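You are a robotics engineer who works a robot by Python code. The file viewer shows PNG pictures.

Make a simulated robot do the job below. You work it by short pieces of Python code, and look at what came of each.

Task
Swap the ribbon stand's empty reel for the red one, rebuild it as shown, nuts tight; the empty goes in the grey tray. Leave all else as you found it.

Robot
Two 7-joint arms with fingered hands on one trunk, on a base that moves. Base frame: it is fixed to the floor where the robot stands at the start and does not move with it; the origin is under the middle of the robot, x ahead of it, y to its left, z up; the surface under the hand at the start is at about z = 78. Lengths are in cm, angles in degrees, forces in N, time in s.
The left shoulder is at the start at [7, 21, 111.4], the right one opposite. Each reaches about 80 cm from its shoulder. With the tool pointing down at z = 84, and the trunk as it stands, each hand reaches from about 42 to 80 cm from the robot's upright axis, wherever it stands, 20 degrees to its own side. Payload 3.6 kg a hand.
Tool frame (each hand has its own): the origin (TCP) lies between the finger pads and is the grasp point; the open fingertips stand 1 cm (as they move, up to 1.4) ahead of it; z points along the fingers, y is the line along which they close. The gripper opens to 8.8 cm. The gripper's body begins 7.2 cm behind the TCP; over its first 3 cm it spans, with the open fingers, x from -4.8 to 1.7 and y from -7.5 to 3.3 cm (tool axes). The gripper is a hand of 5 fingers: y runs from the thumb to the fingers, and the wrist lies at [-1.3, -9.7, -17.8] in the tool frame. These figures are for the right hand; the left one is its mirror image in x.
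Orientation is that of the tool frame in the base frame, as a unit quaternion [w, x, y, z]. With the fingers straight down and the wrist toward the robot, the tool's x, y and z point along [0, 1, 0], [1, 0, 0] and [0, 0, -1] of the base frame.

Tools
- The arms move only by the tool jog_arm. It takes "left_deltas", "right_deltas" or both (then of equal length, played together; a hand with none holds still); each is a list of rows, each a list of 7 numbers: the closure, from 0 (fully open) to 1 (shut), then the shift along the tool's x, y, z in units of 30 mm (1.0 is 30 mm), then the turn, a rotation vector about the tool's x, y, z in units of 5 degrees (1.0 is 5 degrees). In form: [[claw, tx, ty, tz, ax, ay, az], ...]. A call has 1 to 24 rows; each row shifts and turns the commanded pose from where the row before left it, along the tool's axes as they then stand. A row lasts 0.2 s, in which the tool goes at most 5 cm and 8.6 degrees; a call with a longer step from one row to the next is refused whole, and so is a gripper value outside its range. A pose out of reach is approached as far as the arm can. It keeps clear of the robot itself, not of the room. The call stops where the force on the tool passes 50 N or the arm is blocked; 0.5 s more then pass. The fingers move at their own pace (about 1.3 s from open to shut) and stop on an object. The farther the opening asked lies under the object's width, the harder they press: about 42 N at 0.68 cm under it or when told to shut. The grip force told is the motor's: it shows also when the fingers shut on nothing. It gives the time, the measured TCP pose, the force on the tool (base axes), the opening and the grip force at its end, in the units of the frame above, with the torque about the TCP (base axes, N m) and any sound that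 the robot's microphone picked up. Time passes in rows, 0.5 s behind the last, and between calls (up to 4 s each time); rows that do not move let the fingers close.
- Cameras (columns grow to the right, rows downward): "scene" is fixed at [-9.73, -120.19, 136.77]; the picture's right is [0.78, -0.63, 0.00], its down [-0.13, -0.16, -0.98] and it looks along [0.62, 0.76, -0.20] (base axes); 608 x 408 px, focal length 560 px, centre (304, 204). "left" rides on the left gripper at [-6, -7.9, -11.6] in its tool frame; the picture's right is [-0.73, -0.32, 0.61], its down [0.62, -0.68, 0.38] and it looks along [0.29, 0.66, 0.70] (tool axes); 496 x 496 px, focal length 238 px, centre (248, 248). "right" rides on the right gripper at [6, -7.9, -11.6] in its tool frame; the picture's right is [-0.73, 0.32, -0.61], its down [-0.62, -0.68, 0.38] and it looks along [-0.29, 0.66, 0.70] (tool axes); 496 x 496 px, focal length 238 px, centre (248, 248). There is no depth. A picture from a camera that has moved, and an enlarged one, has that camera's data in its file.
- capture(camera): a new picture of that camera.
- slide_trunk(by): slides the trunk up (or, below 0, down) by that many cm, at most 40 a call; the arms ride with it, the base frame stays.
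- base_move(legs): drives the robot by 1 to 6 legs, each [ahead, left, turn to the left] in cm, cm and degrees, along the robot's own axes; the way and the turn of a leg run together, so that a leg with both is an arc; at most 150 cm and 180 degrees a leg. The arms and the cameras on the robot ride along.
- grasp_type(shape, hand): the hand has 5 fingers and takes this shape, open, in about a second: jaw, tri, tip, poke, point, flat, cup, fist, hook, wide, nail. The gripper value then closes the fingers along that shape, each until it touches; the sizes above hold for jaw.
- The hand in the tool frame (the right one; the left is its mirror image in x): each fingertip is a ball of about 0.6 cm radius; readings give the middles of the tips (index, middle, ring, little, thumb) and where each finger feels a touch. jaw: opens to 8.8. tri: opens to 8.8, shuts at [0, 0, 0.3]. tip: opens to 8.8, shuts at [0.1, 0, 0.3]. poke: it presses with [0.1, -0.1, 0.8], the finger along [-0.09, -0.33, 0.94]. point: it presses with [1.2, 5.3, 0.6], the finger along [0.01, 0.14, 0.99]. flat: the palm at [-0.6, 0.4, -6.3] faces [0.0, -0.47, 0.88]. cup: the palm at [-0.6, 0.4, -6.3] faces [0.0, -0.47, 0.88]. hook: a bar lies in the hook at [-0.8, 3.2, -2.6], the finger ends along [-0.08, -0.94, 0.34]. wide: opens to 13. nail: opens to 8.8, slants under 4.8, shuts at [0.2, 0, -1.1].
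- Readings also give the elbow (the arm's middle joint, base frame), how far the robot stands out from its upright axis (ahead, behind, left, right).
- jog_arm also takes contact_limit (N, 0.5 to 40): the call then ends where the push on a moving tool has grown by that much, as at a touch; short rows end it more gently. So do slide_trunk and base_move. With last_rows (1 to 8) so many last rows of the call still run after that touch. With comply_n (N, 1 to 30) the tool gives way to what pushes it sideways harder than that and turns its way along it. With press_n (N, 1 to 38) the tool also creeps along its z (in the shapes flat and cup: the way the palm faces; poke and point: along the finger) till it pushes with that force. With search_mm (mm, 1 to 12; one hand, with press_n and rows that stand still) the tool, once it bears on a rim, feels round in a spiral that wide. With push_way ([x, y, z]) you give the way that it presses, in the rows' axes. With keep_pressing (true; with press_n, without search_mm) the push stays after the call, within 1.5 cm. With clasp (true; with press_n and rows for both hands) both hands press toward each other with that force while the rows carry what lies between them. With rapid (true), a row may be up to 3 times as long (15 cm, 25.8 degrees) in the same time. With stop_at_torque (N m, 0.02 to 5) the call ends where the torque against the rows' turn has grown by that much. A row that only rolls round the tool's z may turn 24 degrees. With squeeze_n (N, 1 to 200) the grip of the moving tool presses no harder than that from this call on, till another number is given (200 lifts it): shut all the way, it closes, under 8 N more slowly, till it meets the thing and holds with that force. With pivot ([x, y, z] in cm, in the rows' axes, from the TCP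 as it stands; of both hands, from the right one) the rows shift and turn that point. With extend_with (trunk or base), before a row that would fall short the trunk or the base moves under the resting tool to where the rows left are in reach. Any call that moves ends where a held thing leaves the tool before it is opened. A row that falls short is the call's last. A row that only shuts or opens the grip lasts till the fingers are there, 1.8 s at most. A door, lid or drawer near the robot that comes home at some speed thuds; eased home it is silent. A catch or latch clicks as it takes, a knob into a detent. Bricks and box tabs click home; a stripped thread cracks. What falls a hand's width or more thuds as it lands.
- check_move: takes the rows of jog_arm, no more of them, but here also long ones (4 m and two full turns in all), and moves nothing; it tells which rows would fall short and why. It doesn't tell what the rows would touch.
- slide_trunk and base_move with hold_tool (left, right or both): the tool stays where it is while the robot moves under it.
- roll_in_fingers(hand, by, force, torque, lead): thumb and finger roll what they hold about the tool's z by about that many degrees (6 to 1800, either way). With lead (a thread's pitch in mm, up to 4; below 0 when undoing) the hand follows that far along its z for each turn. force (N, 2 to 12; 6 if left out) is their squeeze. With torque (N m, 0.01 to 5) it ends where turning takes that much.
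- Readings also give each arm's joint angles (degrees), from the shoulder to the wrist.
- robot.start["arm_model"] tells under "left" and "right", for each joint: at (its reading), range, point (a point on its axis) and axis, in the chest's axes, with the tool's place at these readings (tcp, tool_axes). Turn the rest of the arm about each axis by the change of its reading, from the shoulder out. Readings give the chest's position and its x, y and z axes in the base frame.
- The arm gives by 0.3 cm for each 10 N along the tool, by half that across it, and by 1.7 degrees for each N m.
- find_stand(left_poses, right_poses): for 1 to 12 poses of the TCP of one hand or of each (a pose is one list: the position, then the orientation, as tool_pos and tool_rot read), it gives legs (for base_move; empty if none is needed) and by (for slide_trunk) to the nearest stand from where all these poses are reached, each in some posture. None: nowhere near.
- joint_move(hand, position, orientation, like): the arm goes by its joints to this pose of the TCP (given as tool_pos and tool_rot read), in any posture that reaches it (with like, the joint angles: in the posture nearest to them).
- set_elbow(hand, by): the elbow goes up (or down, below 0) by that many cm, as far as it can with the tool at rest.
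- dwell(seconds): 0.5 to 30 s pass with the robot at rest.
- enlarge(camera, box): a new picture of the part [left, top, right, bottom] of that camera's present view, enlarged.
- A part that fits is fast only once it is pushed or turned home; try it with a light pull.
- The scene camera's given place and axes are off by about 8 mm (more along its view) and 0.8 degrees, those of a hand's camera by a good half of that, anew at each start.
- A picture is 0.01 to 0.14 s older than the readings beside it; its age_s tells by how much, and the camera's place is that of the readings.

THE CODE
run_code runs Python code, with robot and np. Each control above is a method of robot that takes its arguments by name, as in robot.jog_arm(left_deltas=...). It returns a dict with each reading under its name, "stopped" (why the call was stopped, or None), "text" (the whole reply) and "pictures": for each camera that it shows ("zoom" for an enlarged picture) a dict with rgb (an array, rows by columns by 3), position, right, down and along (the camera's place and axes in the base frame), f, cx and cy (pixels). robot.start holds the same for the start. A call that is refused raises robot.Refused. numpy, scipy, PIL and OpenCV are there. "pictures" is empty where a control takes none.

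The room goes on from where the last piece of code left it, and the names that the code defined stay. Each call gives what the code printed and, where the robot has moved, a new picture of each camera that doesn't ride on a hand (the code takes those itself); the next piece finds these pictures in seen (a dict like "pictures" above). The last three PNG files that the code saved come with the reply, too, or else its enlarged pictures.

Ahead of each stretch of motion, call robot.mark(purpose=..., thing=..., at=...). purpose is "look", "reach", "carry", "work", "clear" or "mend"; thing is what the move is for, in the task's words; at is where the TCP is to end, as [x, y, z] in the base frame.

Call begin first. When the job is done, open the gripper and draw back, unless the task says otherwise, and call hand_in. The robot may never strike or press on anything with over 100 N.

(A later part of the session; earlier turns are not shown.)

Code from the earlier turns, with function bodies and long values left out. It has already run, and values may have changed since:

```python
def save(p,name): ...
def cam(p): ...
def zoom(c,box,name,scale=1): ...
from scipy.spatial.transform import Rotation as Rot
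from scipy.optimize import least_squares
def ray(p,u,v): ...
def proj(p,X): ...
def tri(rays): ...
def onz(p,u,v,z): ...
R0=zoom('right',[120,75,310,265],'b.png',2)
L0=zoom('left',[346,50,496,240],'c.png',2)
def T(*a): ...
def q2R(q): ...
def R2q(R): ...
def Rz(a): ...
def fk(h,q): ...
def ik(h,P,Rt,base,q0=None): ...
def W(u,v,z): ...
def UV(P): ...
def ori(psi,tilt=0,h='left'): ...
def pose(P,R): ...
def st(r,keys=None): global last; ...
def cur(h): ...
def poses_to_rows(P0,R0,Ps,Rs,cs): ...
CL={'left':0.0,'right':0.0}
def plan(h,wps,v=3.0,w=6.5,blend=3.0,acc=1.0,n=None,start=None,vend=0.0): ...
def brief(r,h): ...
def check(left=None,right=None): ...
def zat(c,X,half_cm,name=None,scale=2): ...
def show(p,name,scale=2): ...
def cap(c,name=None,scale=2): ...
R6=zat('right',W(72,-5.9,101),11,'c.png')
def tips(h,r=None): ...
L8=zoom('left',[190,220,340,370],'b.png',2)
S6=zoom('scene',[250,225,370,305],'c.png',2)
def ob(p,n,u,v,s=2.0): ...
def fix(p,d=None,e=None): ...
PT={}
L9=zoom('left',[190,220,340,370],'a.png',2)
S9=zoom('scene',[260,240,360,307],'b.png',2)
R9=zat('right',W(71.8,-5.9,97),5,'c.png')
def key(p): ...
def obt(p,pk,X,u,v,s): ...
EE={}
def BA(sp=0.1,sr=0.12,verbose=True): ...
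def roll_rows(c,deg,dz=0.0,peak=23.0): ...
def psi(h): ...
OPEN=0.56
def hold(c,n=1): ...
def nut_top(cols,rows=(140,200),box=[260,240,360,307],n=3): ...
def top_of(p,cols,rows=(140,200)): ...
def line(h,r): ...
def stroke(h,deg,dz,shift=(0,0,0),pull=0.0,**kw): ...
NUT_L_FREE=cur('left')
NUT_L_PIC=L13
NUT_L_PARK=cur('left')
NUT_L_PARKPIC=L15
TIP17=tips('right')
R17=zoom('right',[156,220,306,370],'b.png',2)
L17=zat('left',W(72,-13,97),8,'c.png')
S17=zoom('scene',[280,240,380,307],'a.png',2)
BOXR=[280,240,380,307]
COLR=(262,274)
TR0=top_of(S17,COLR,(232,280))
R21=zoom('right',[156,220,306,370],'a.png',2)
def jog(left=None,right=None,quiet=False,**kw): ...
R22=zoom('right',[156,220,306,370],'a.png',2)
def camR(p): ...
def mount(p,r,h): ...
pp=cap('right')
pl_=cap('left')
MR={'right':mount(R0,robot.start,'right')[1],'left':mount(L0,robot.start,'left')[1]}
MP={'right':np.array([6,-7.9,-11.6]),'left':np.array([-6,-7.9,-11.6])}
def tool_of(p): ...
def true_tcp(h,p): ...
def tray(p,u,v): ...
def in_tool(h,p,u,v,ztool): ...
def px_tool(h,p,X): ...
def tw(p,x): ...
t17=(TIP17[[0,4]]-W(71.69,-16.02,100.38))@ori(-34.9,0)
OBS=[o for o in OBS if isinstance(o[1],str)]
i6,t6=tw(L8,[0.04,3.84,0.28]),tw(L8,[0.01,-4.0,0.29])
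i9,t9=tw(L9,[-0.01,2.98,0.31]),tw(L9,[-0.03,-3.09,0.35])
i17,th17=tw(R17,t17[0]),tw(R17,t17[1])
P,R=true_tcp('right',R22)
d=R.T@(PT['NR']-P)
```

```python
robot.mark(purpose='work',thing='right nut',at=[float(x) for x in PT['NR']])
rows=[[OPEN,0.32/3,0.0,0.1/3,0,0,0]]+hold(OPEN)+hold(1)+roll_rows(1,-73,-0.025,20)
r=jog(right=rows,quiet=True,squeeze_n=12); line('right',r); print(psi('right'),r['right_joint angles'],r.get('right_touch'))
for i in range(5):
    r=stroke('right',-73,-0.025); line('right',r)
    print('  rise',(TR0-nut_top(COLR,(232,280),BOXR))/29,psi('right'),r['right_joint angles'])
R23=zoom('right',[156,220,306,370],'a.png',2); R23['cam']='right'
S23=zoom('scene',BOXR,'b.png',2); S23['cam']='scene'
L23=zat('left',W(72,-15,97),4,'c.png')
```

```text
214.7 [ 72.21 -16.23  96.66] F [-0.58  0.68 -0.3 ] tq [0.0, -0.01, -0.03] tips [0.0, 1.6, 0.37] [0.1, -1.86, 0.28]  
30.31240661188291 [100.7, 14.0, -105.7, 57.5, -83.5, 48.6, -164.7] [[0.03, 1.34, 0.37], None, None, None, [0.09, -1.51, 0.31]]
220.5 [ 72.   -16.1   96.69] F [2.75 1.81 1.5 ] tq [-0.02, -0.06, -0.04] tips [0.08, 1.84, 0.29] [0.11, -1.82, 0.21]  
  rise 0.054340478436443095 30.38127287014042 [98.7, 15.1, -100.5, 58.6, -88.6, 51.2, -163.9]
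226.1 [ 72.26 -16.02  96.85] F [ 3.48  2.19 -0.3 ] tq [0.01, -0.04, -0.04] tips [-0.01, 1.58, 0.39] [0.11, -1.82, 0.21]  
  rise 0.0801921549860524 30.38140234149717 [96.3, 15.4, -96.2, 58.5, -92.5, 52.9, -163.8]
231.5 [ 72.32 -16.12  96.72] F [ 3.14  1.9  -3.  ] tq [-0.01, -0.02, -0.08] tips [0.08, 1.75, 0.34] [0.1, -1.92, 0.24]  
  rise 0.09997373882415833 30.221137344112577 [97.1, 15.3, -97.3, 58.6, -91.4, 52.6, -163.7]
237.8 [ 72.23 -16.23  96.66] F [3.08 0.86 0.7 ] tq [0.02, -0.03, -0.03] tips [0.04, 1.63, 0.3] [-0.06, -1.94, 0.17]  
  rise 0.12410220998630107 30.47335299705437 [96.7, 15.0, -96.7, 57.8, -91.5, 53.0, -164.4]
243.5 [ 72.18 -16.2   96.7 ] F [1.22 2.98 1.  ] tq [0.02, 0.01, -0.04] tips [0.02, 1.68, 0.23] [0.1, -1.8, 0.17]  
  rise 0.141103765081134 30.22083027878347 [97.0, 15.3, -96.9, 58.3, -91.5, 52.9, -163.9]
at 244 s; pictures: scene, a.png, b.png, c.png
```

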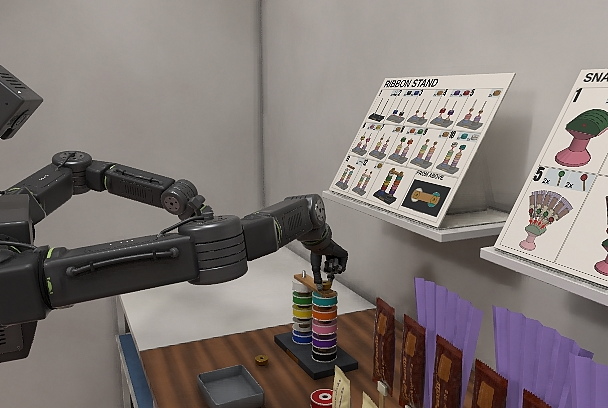

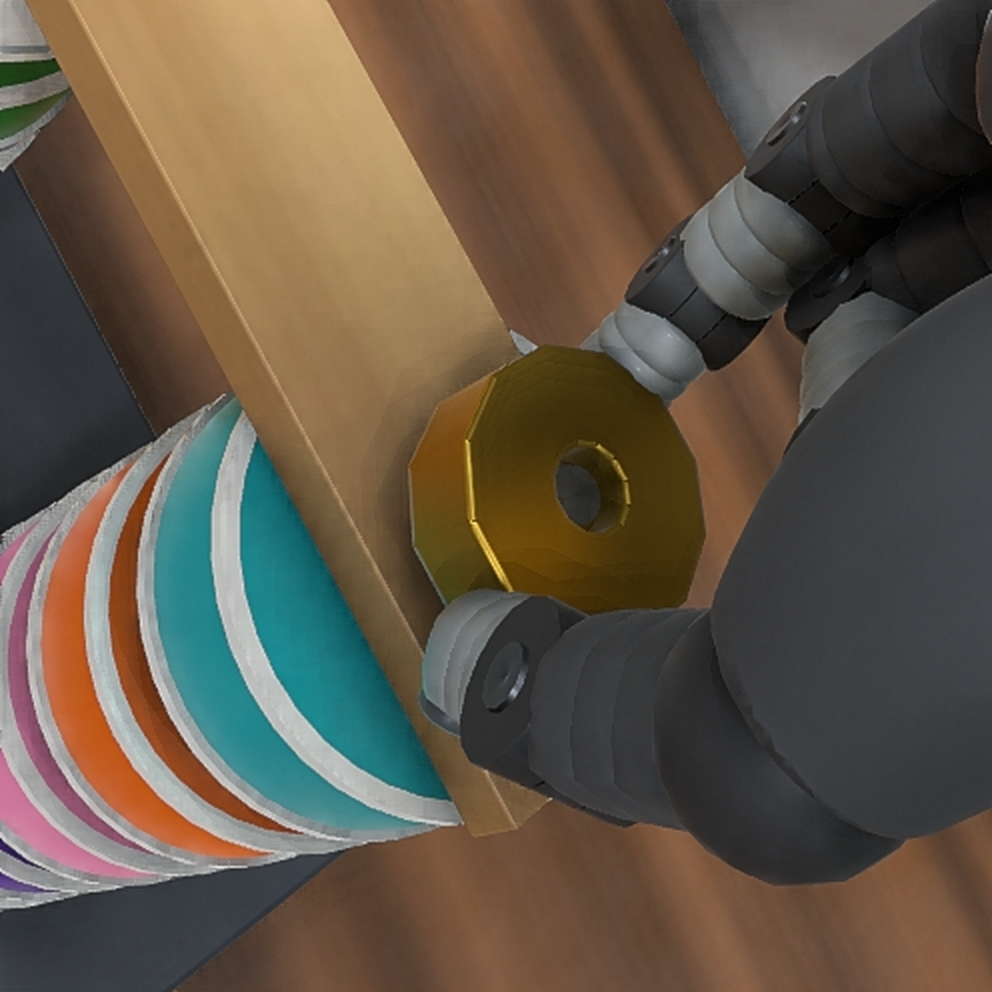

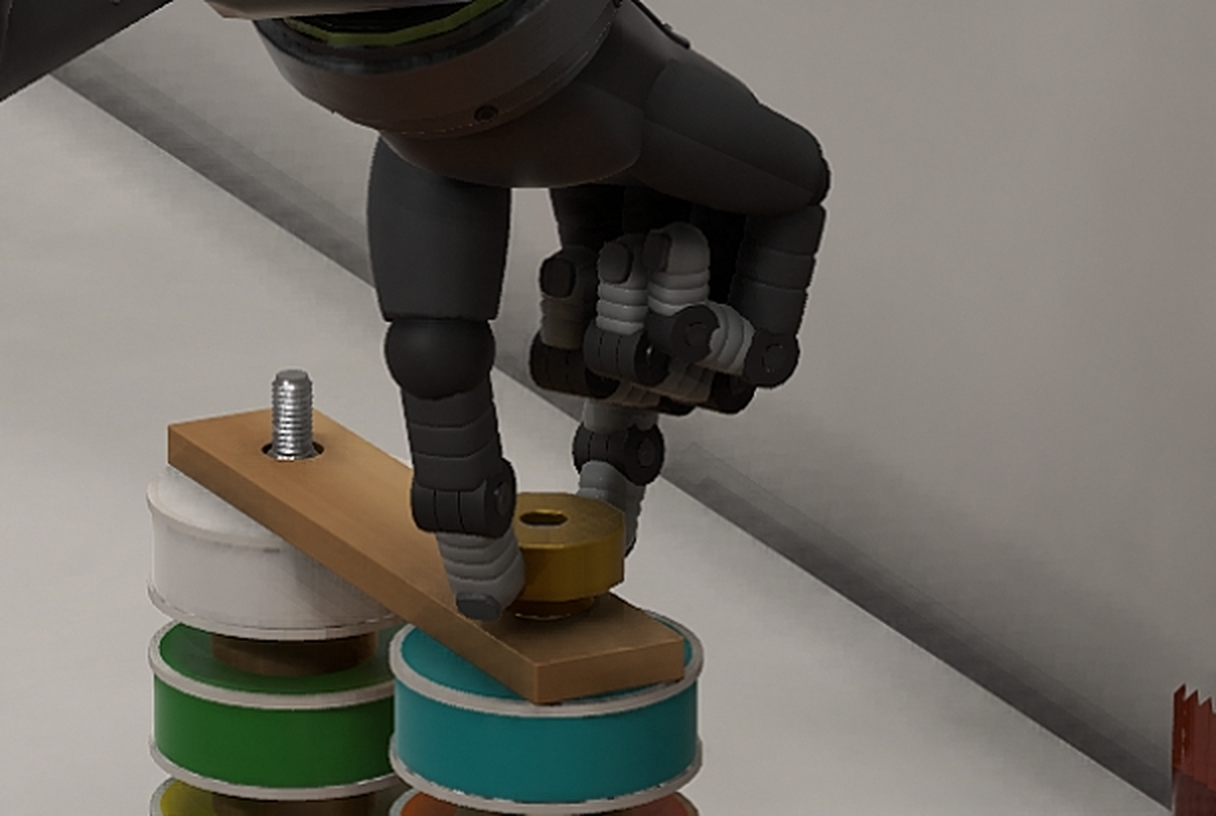

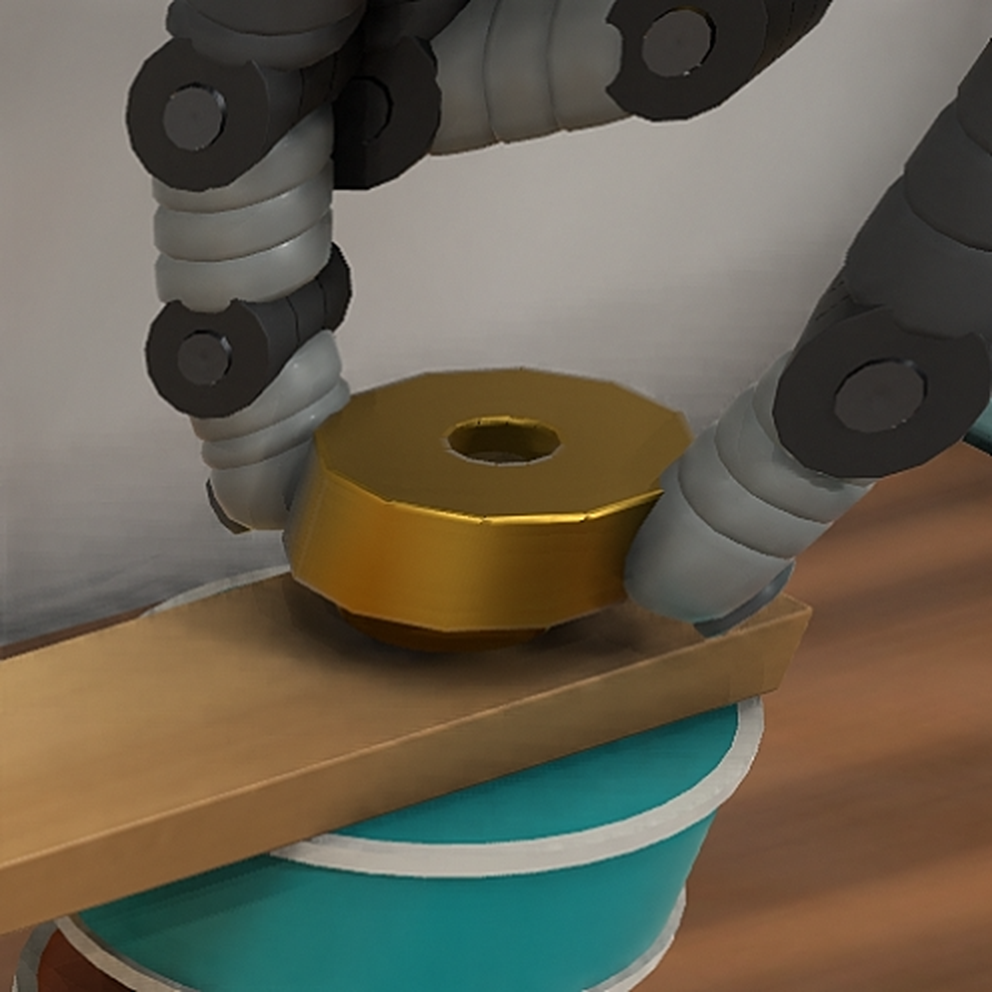

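```python
for i in range(10):
    r=stroke('right',-73,-0.025,(0,0.05,-0.08) if i==0 else (0,0,0)); line('right',r)
    rs=(TR0-nut_top(COLR,(232,280),BOXR))/29; print('  rise',rs)
    if r['stopped']: break
pl=0
for i in range(6):
    r=stroke('right',-73,-0.025,(0,0,pl),pull=0.15); pl=0.15; line('right',r)
    print('  mean',r.get('right_mean force'),'rise',(TR0-nut_top(COLR,(232,280),BOXR))/29)
    if r['right_mean force'][2]>-0.9: break
R24=zoom('right',[156,220,306,370],'a.png',2); R24['cam']='right'
S24=zoom('scene',BOXR,'b.png',2); S24['cam']='scene'
L24=zat('left',W(72,-15,97),4,'c.png')
```

```text
249.2 [ 72.31 -16.1   96.82] F [1.66 2.05 0.4 ] tq [0.02, 0.0, -0.02] tips [-0.06, 1.63, 0.32] [0.21, -1.84, 0.17]  
  rise 0.1617230318185299
254.9 [ 72.25 -16.15  96.8 ] F [ 0.86  2.79 -1.6 ] tq [0.02, -0.02, -0.05] tips [-0.06, 1.63, 0.32] [0.21, -1.84, 0.17]  
  rise 0.17940175759133972
260.5 [ 72.27 -16.24  96.91] F [ 1.13  3.37 -0.4 ] tq [-0.01, -0.02, 0.01] tips [0.01, 1.69, 0.29] [0.17, -1.79, 0.21]  
  rise 0.20902526722641593
266.2 [ 72.23 -16.03  96.96] F [2.31 2.32 0.  ] tq [-0.02, -0.01, -0.02] tips [0.06, 1.62, 0.41] [0.07, -1.85, 0.25]  
  rise 0.22749162901965095
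271.9 [ 72.2  -16.15  97.  ] F [ 1.29  2.27 -2.3 ] tq [0.0, -0.01, -0.03] tips [0.08, 1.7, 0.46] [0.2, -1.74, 0.31]  
  rise 0.2446536370074435
277.9 [ 72.25 -16.03  96.89] F [ 3.09  2.51 -3.  ] tq [0.0, -0.05, -0.01] tips [0.05, 1.58, 0.33] [0.07, -1.92, 0.21]  
  rise 0.26752372239026606
284.5 [ 72.23 -16.13  97.1 ] F [ 1.83  3.02 -1.1 ] tq [-0.02, -0.01, -0.03] tips [0.14, 1.71, 0.43] [0.07, -1.77, 0.2]  
  rise 0.2930346230787344
289.9 [ 72.42 -16.2   97.03] F [ 1.46  1.59 -0.1 ] tq [-0.02, -0.02, -0.02] tips [0.0, 1.6, 0.35] [0.12, -1.96, 0.14]  
  rise 0.31370909318349444
295.6 [ 72.4  -16.2   97.08] F [-0.03  3.49  0.9 ] tq [0.01, -0.02, -0.04] tips [-0.07, 1.59, 0.48] [0.12, -1.96, 0.14]  
  rise 0.33293257264937565
301.2 [ 72.25 -16.13  97.01] F [1.06 3.25 0.4 ] tq [0.02, -0.03, -0.03] tips [0.04, 1.62, 0.35] [0.26, -1.94, 0.19]  
  rise 0.35136159907566106
307.0 [ 72.24 -16.1   97.17] F [-0.46  0.61 -2.7 ] tq [0.02, 0.0, -0.04] tips [0.01, 1.75, 0.29] [0.05, -1.91, 0.27]  
  mean [0.76, 1.17, -2.26] rise 0.3784682036891368
312.8 [ 72.27 -16.15  97.13] F [ 2.75  3.46 -3.1 ] tq [0.0, -0.02, -0.03] tips [0.01, 1.55, 0.27] [0.16, -1.92, 0.19]  
  mean [2.89, 2.31, -2.73] rise 0.39770847903951556
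319.4 [ 72.23 -16.09  97.22] F [-0.1   4.61 -1.4 ] tq [0.0, -0.01, -0.01] tips [0.01, 1.6, 0.44] [0.16, -1.92, 0.19]  
  mean [1.79, 3.19, -2.13] rise 0.4153390196162244
326.2 [ 72.28 -16.1   97.21] F [-1.06  1.8  -2.3 ] tq [0.02, -0.04, -0.04] tips [0.04, 1.6, 0.3] [0.2, -1.95, 0.15]  
  mean [-0.71, 2.68, -2.22] rise 0.4388146495301745
331.9 [ 72.29 -16.07  97.28] F [0.81 2.16 0.  ] tq [-0.03, -0.02, -0.03] tips [-0.01, 1.66, 0.35] [0.12, -1.91, 0.2]  
  mean [1.63, 1.63, -0.41] rise 0.6193256802993844
at 332 s; pictures: scene, a.png, b.png, c.png
```

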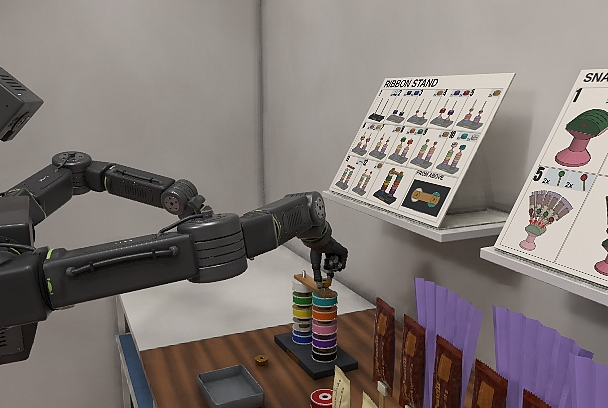

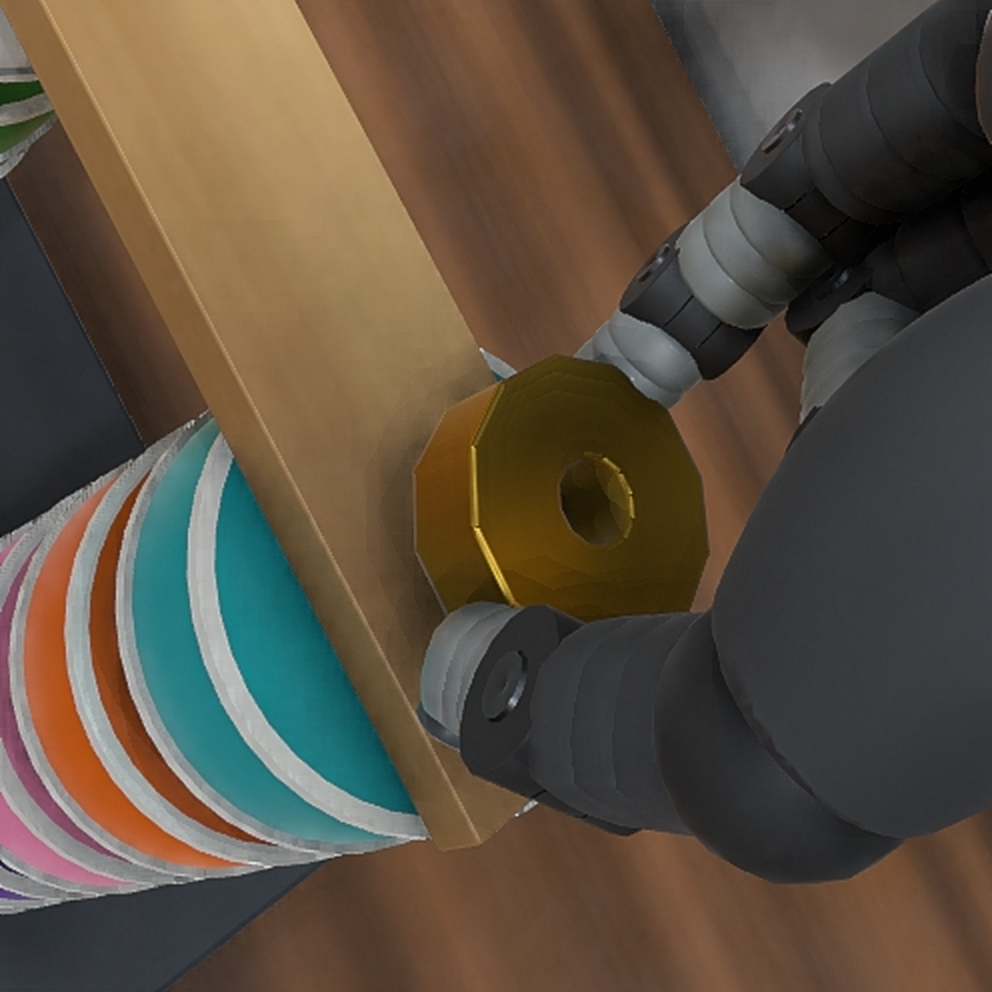

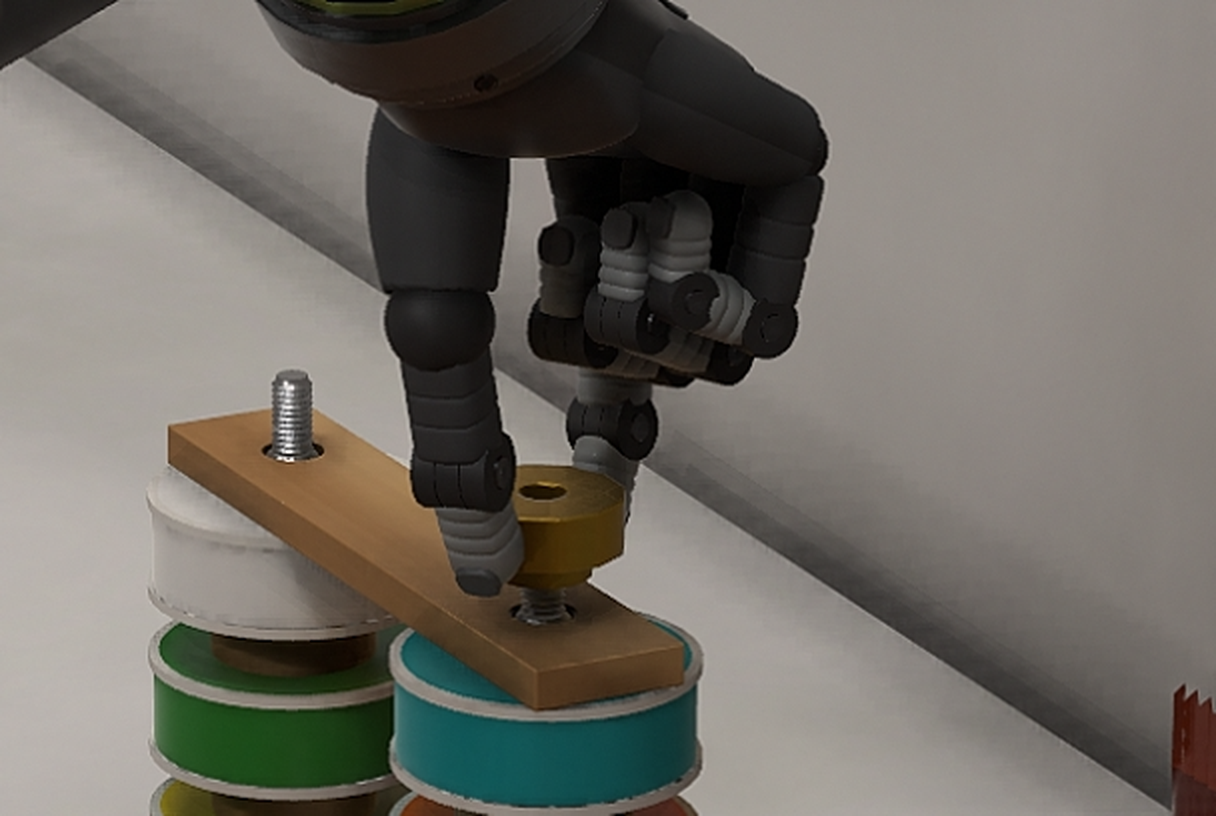

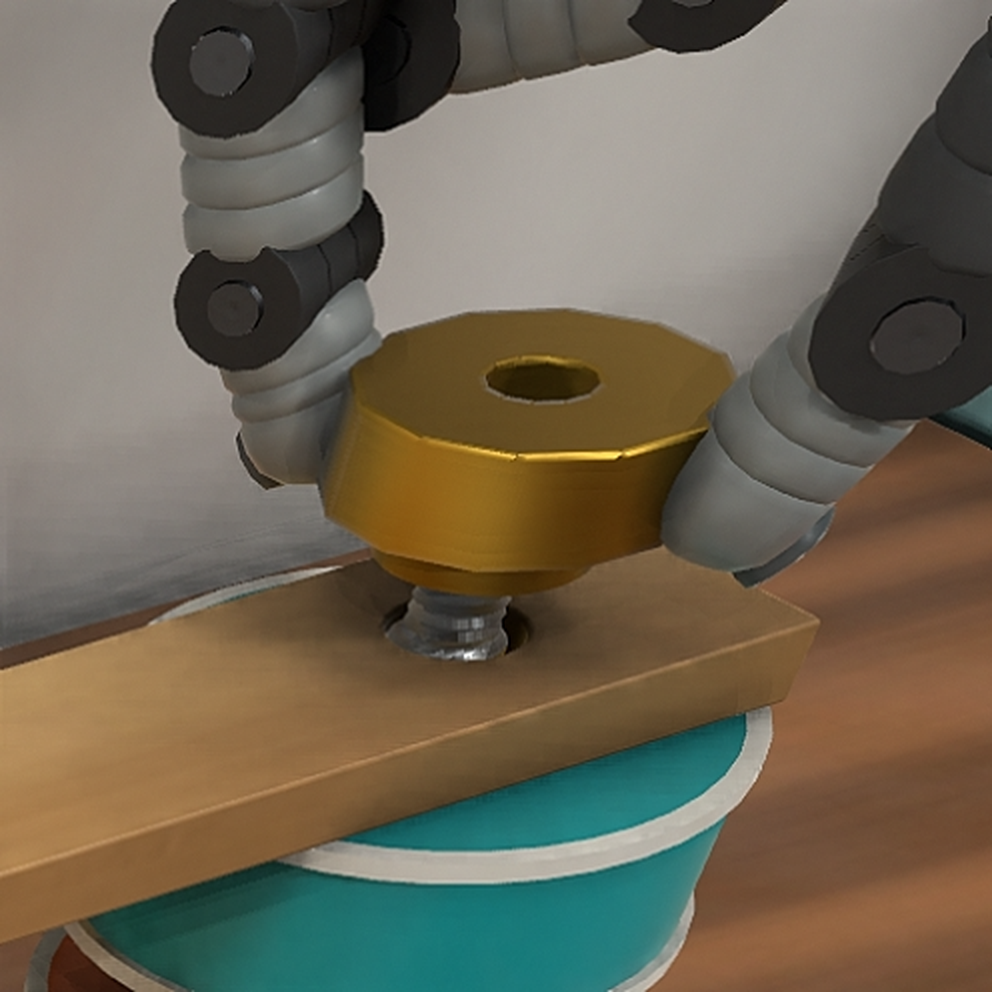

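```python
NUT_R_FREE=cur('right'); NUT_R_PIC=R24
spotNR=(60.0,-20.0)
robot.mark(purpose='carry',thing='right nut',at=[float(x) for x in W(*spotNR,79.4)])
P,R=cur('right')
rows=plan('right',[(P+[0,0,3.0],R),(W(62,-19.5,98),ori(10,0)),(W(*spotNR,88),ori(0,0)),(W(*spotNR,80.1),ori(0,0))],v=2.8,blend=[1.2,4,4],acc=0.6)
t=robot.check_move(right_deltas=rows)['text']; print(t); assert t.startswith('every')
r=jog(right=rows)
r=jog(right=[[1,0,0,0.2/3,0,0,0]]*8,contact_limit=2.0)
NUT_R_PARK=cur('right')
R25=zoom('right',[156,220,306,370],'a.png',2); R25['cam']='right'
S25=zoom('scene',[235,260,405,385],'b.png',2); S25['cam']='scene'
```

```text
every row is in reach
right fingertips at the last pose, as now bent (base frame): [[54.8, -34.1, 79.8], [52.9, -34.4, 85.1], [52.4, -35.7, 85.7], [52.1, -36.7, 86.1], [51.4, -33.2, 80.0]]
t=335.7 right uvz=[ 59.78 -20.1   80.13] z-axis=[-0.01  0.   -1.  ] y-axis=[ 1.    0.   -0.01] F=[ 0.63 -1.29 -0.2 ] tq=[-0.01, -0.01, 0.0] w=2.15 gf=12.1 q=[91.6, 25.8, -115.6, 97.8, -133.2, 59.8, -87.7]
    right_touch : [[0.0, 1.21, 0.25], None, None, None, [-0.06, -1.59, 0.23]]
    right joints allow a turn about the tool's z of : [80.0, -40.0]
STOPPED: stopped in row 8 (right hand): the force on the tool changed by as much as was asked; the commanded pose now lies on the row's line, as far along as the tool got
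t=337.8 right uvz=[ 59.66 -20.2   79.06] z-axis=[-0.01  0.   -1.  ] y-axis=[ 1.    0.   -0.01] F=[ 0.14 -0.58  0.5 ] tq=[0.02, -0.02, 0.01] w=2.2 gf=11.7 q=[90.4, 25.6, -115.9, 97.4, -134.5, 59.4, -87.0]
    right_touch : [[0.04, 1.21, 0.32], None, None, None, [-0.01, -1.61, 0.22]]
    right joints allow a turn about the tool's z of : [90.0, -40.0]
    stopped in row 8 (right hand) : the force on the tool changed by as much as was asked; the commanded pose now lies on the row's line, as far along as the tool got
at 338 s; pictures: scene, a.png, b.png
```

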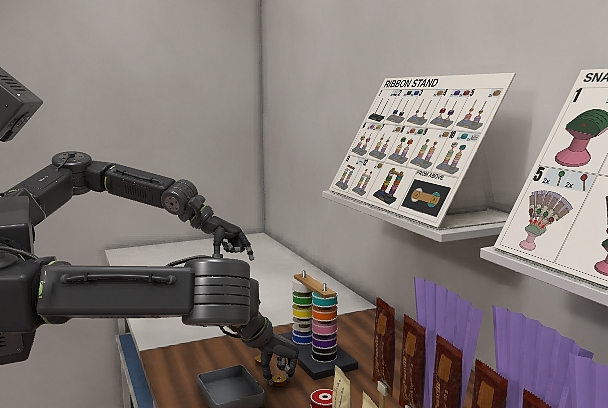

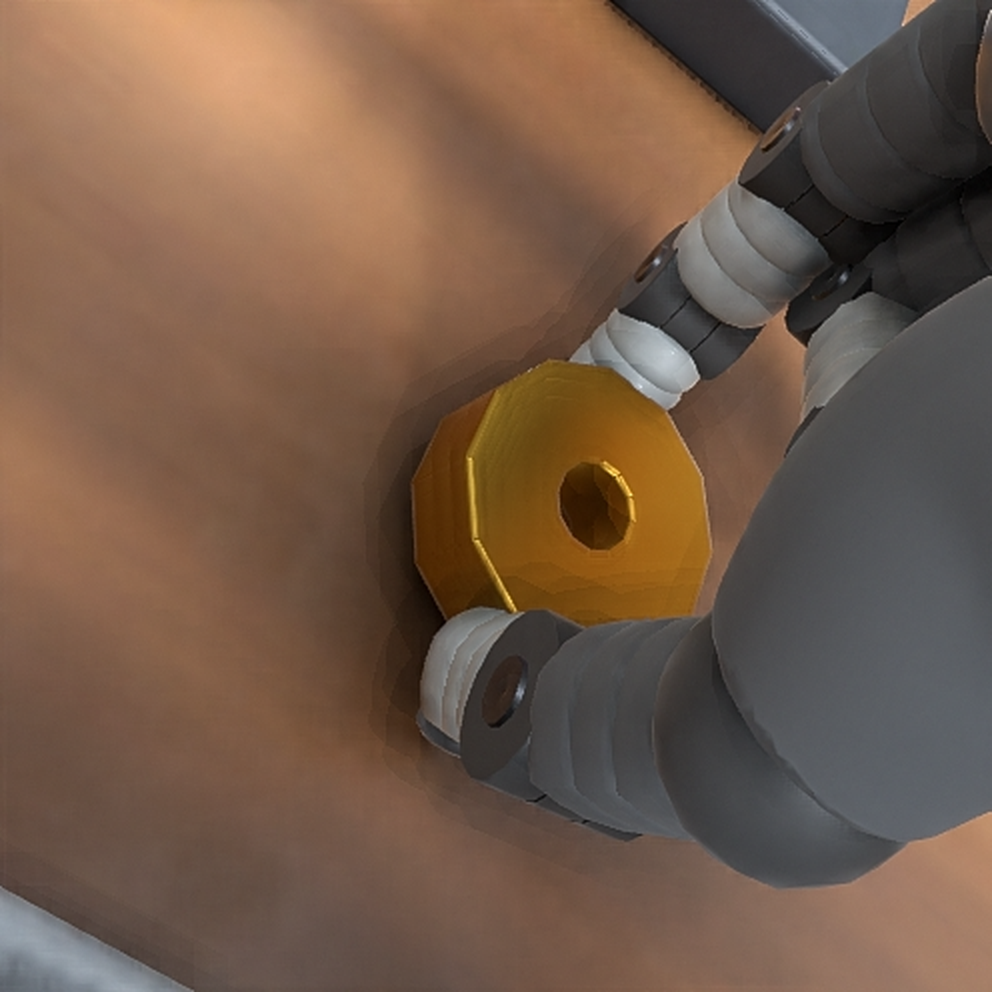

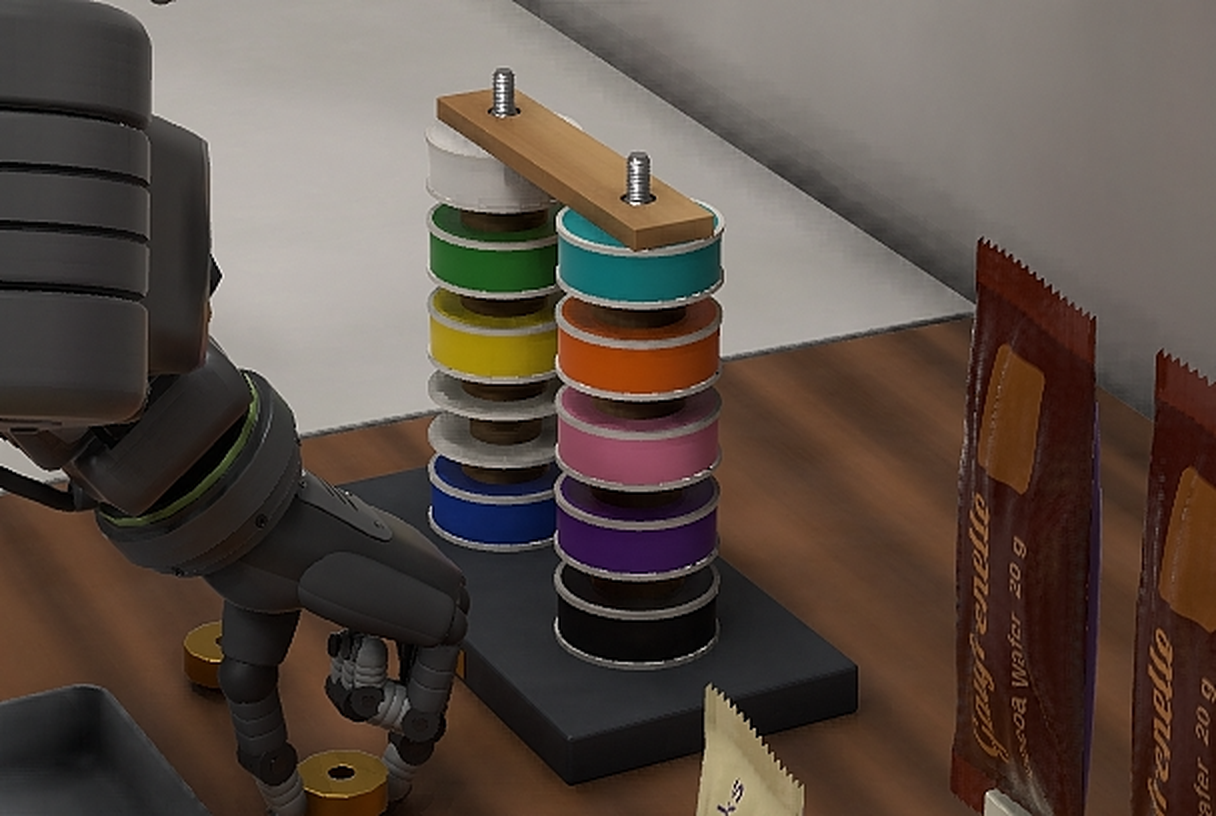

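```python
def go(h,wps,check_=True,quiet=False,jk={},**kw):
    rows=plan(h,wps,**kw)
    if check_:
        t=robot.check_move(**{h+'_deltas':rows})['text']
        if not t.startswith('every'): raise RuntimeError(t)
    return jog(**{h:rows},quiet=quiet,**jk)
def zh(h,name=None):
    box=[156,220,306,370] if h=='right' else [190,220,340,370]
    p=robot.enlarge(camera=h,box=box)['pictures']['zoom']; p['cam']=h
    if name: show(p,name)
    return p
def zb(c,box,name=None):
    p=robot.enlarge(camera=c,box=box)['pictures']['zoom']; p['cam']=c
    if name: show(p,name)
    return p
robot.mark(purpose='clear',thing='right nut',at=[float(x) for x in W(60,-20,85)])
r=jog(right=hold(0.45),quiet=True); R26=zh('right'); NUT_R_OPEN=cur('right')
robot.mark(purpose='reach',thing='cross bar',at=[float(x) for x in W(72.03,-11.04,95.2)])
P,R=cur('right')
r=go('right',[(P+[0,0,8],R,0.4),(W(62,-15,101),ori(1,0),0.2),(W(72,-11.04,100),ori(1.2,0),0.0)],v=3.0,blend=[4,5])
r=st(robot.grasp_type(shape='tri',hand='right')); CL['right']=0; print(r['right_fingertips'])
R27=cap('right','a.png'); L27=zat('left',W(72,-11,97),8,'b.png'); S27=zb('scene',[260,240,360,307],'c.png')
print(proj(fix(R27),np.array([PT[k] for k in ('NL','NR','bFL','bFR','gFL','gFR')]))*2)
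```

```text
t=343.1 right uvz=[ 72.14 -11.12 100.3 ] z-axis=[-0.  0. -1.] y-axis=[ 1.    0.02 -0.  ] F=[0.22 0.36 0.  ] tq=[0.03, 0.01, 0.02] w=7.78 gf=0.0 q=[104.0, 1.0, -103.3, 50.1, -99.8, 64.7, -126.5]
    right joints allow a turn about the tool's z of : [30.0, -30.0]
[[0.65, 4.81, 0.29], [-0.75, 4.65, 0.32], [-2.14, -0.61, -4.74], [-2.99, -0.73, -5.15], [0.06, -4.88, 0.06]]
[[317.98 532.55]
 [524.42 678.53]
 [214.62 536.11]
 [534.05 744.74]
 [ 40.06 665.94]
 [381.54 838.67]]
at 344 s; pictures: scene, a.png, b.png, c.png
```

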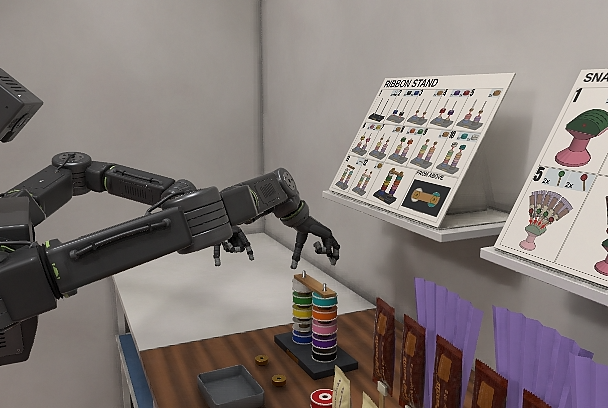

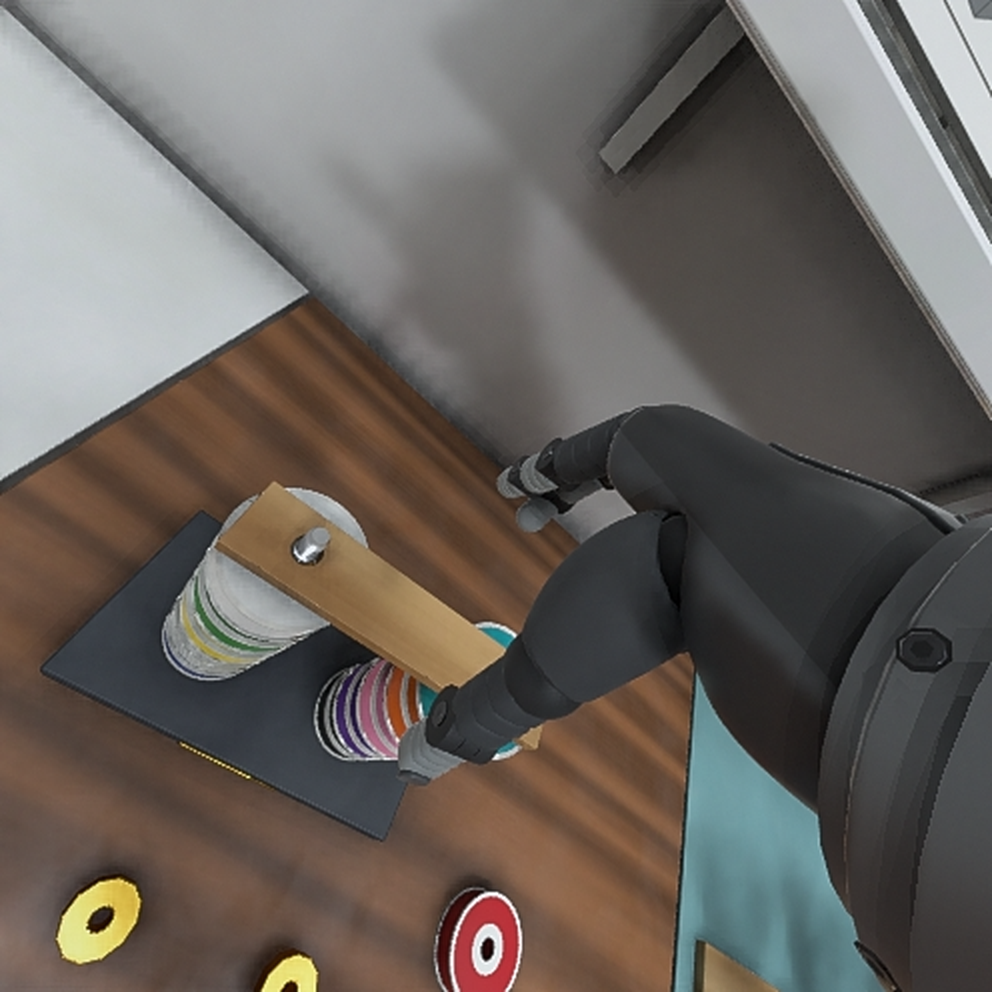

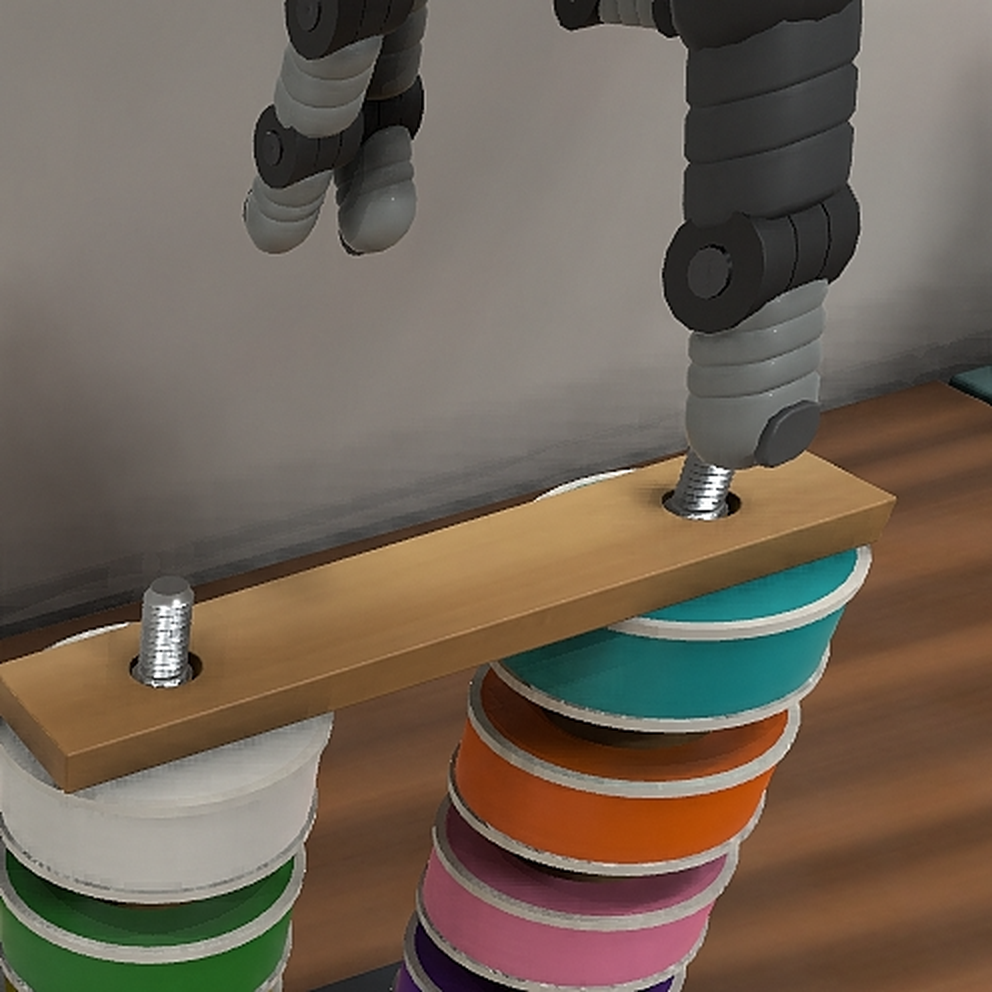

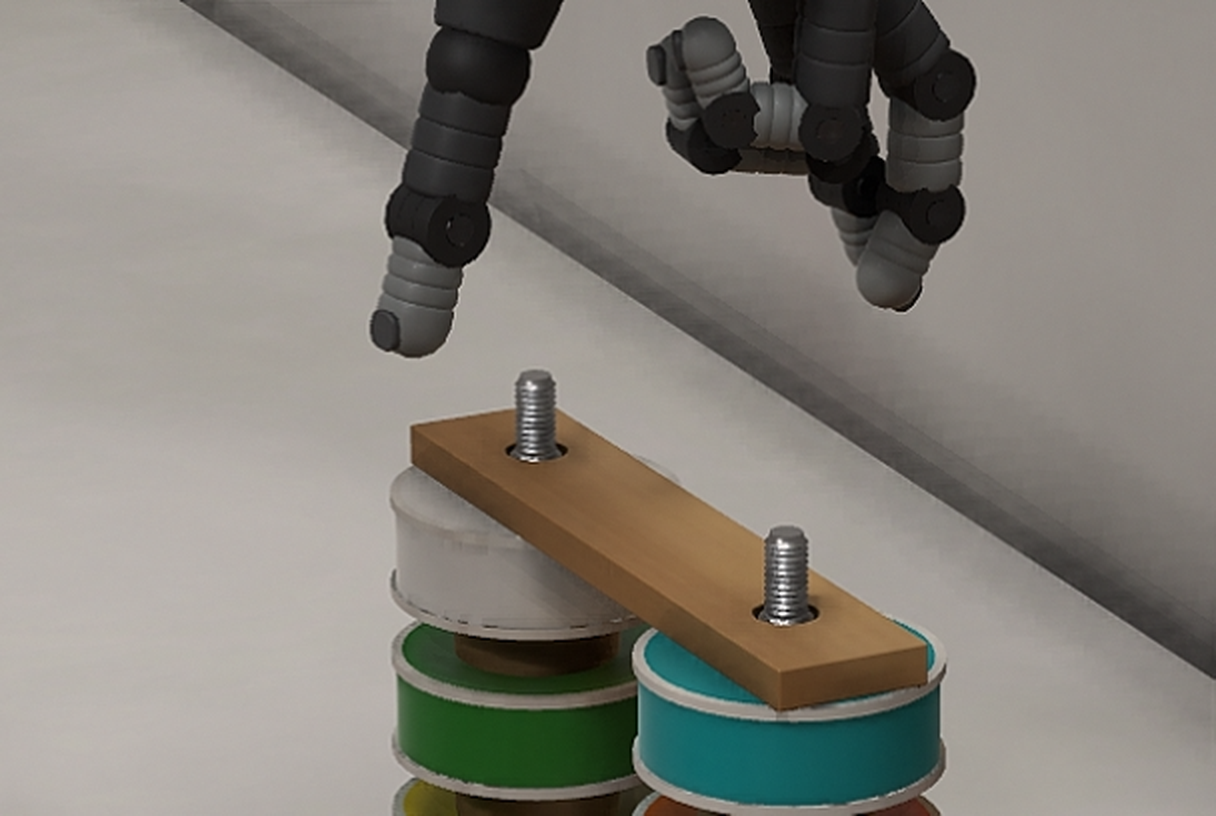

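```python
def loc(obs,sp=0.12,sr=0.12):
    """obs: [(pic,point name or xyz,u2,v2,sigma)] of one hand stop -> true tool pose"""
    def f(e):
        res=[]
        for p,n,u,v,s in obs:
            res+=list((proj(fix(p,None,e),PT[n] if isinstance(n,str) else n)*2-[u,v])/s)
        return np.r_[res,e/[sp,sp,sp,sr,sr,sr]]
    s=least_squares(f,np.zeros(6)); p=obs[0][0]; EE[key(p)]=s.x
    P,R=true_tcp(p['cam'],p); print('loc',UV(P),'e',UV(s.x[:3]),s.x[3:],'res',s.fun[:-6].round(1)); return P,R
P,R=loc([(R27,'NL',320,537,1.5),(R27,'gFL',41,670,1.5),(R27,'gFR',385,839,1.5),(R27,'gBL',202,511,1.5)])
def goabs(h,Ptrue,wps,**kw):
    """waypoints given in true coordinates; Ptrue is the true present TCP"""
    off=cur(h)[0]-Ptrue
    return go(h,[(np.array(w[0])+off,)+tuple(w[1:]) for w in wps],**kw)
BAR=(PT['NL']+PT['NR'])/2; BAR[2]=95.22
robot.mark(purpose='reach',thing='cross bar',at=[float(x) for x in BAR])
r=goabs('right',P,[(BAR+[0,0,2],ori(1.2,0),0.4),(BAR,None,0.48)],acc=0.6)
R28=cap('right','a.png'); L28=zat('left',W(72,-11,95),5,'b.png'); S28=zb('scene',[260,240,360,307],'c.png'); print(r['right_fingertips'])
```

```text
loc [ 72.11 -11.12 100.22] e [0.06 0.13 0.  ] [ 0.09  0.   -0.03] res [ 0.4 -0.5  1.1 -0.8 -0.9  1.1 -1.8  0.2]
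t=345.9 right uvz=[ 72.14 -10.96  95.03] z-axis=[ 0.  0. -1.] y-axis=[1.   0.02 0.  ] F=[ 0.36  0.19 -0.3 ] tq=[-0.02, 0.02, 0.02] w=4.35 gf=0.1 q=[99.9, 1.4, -106.0, 52.5, -103.5, 60.7, -121.9]
    right joints allow a turn about the tool's z of : [30.0, -30.0]
[[0.67, 2.89, 0.37], [-0.73, 2.74, 0.36], [-2.14, -0.61, -4.74], [-3.05, -0.72, -5.24], [0.03, -2.78, 0.16]]
at 346 s; pictures: scene, a.png, b.png, c.png
```

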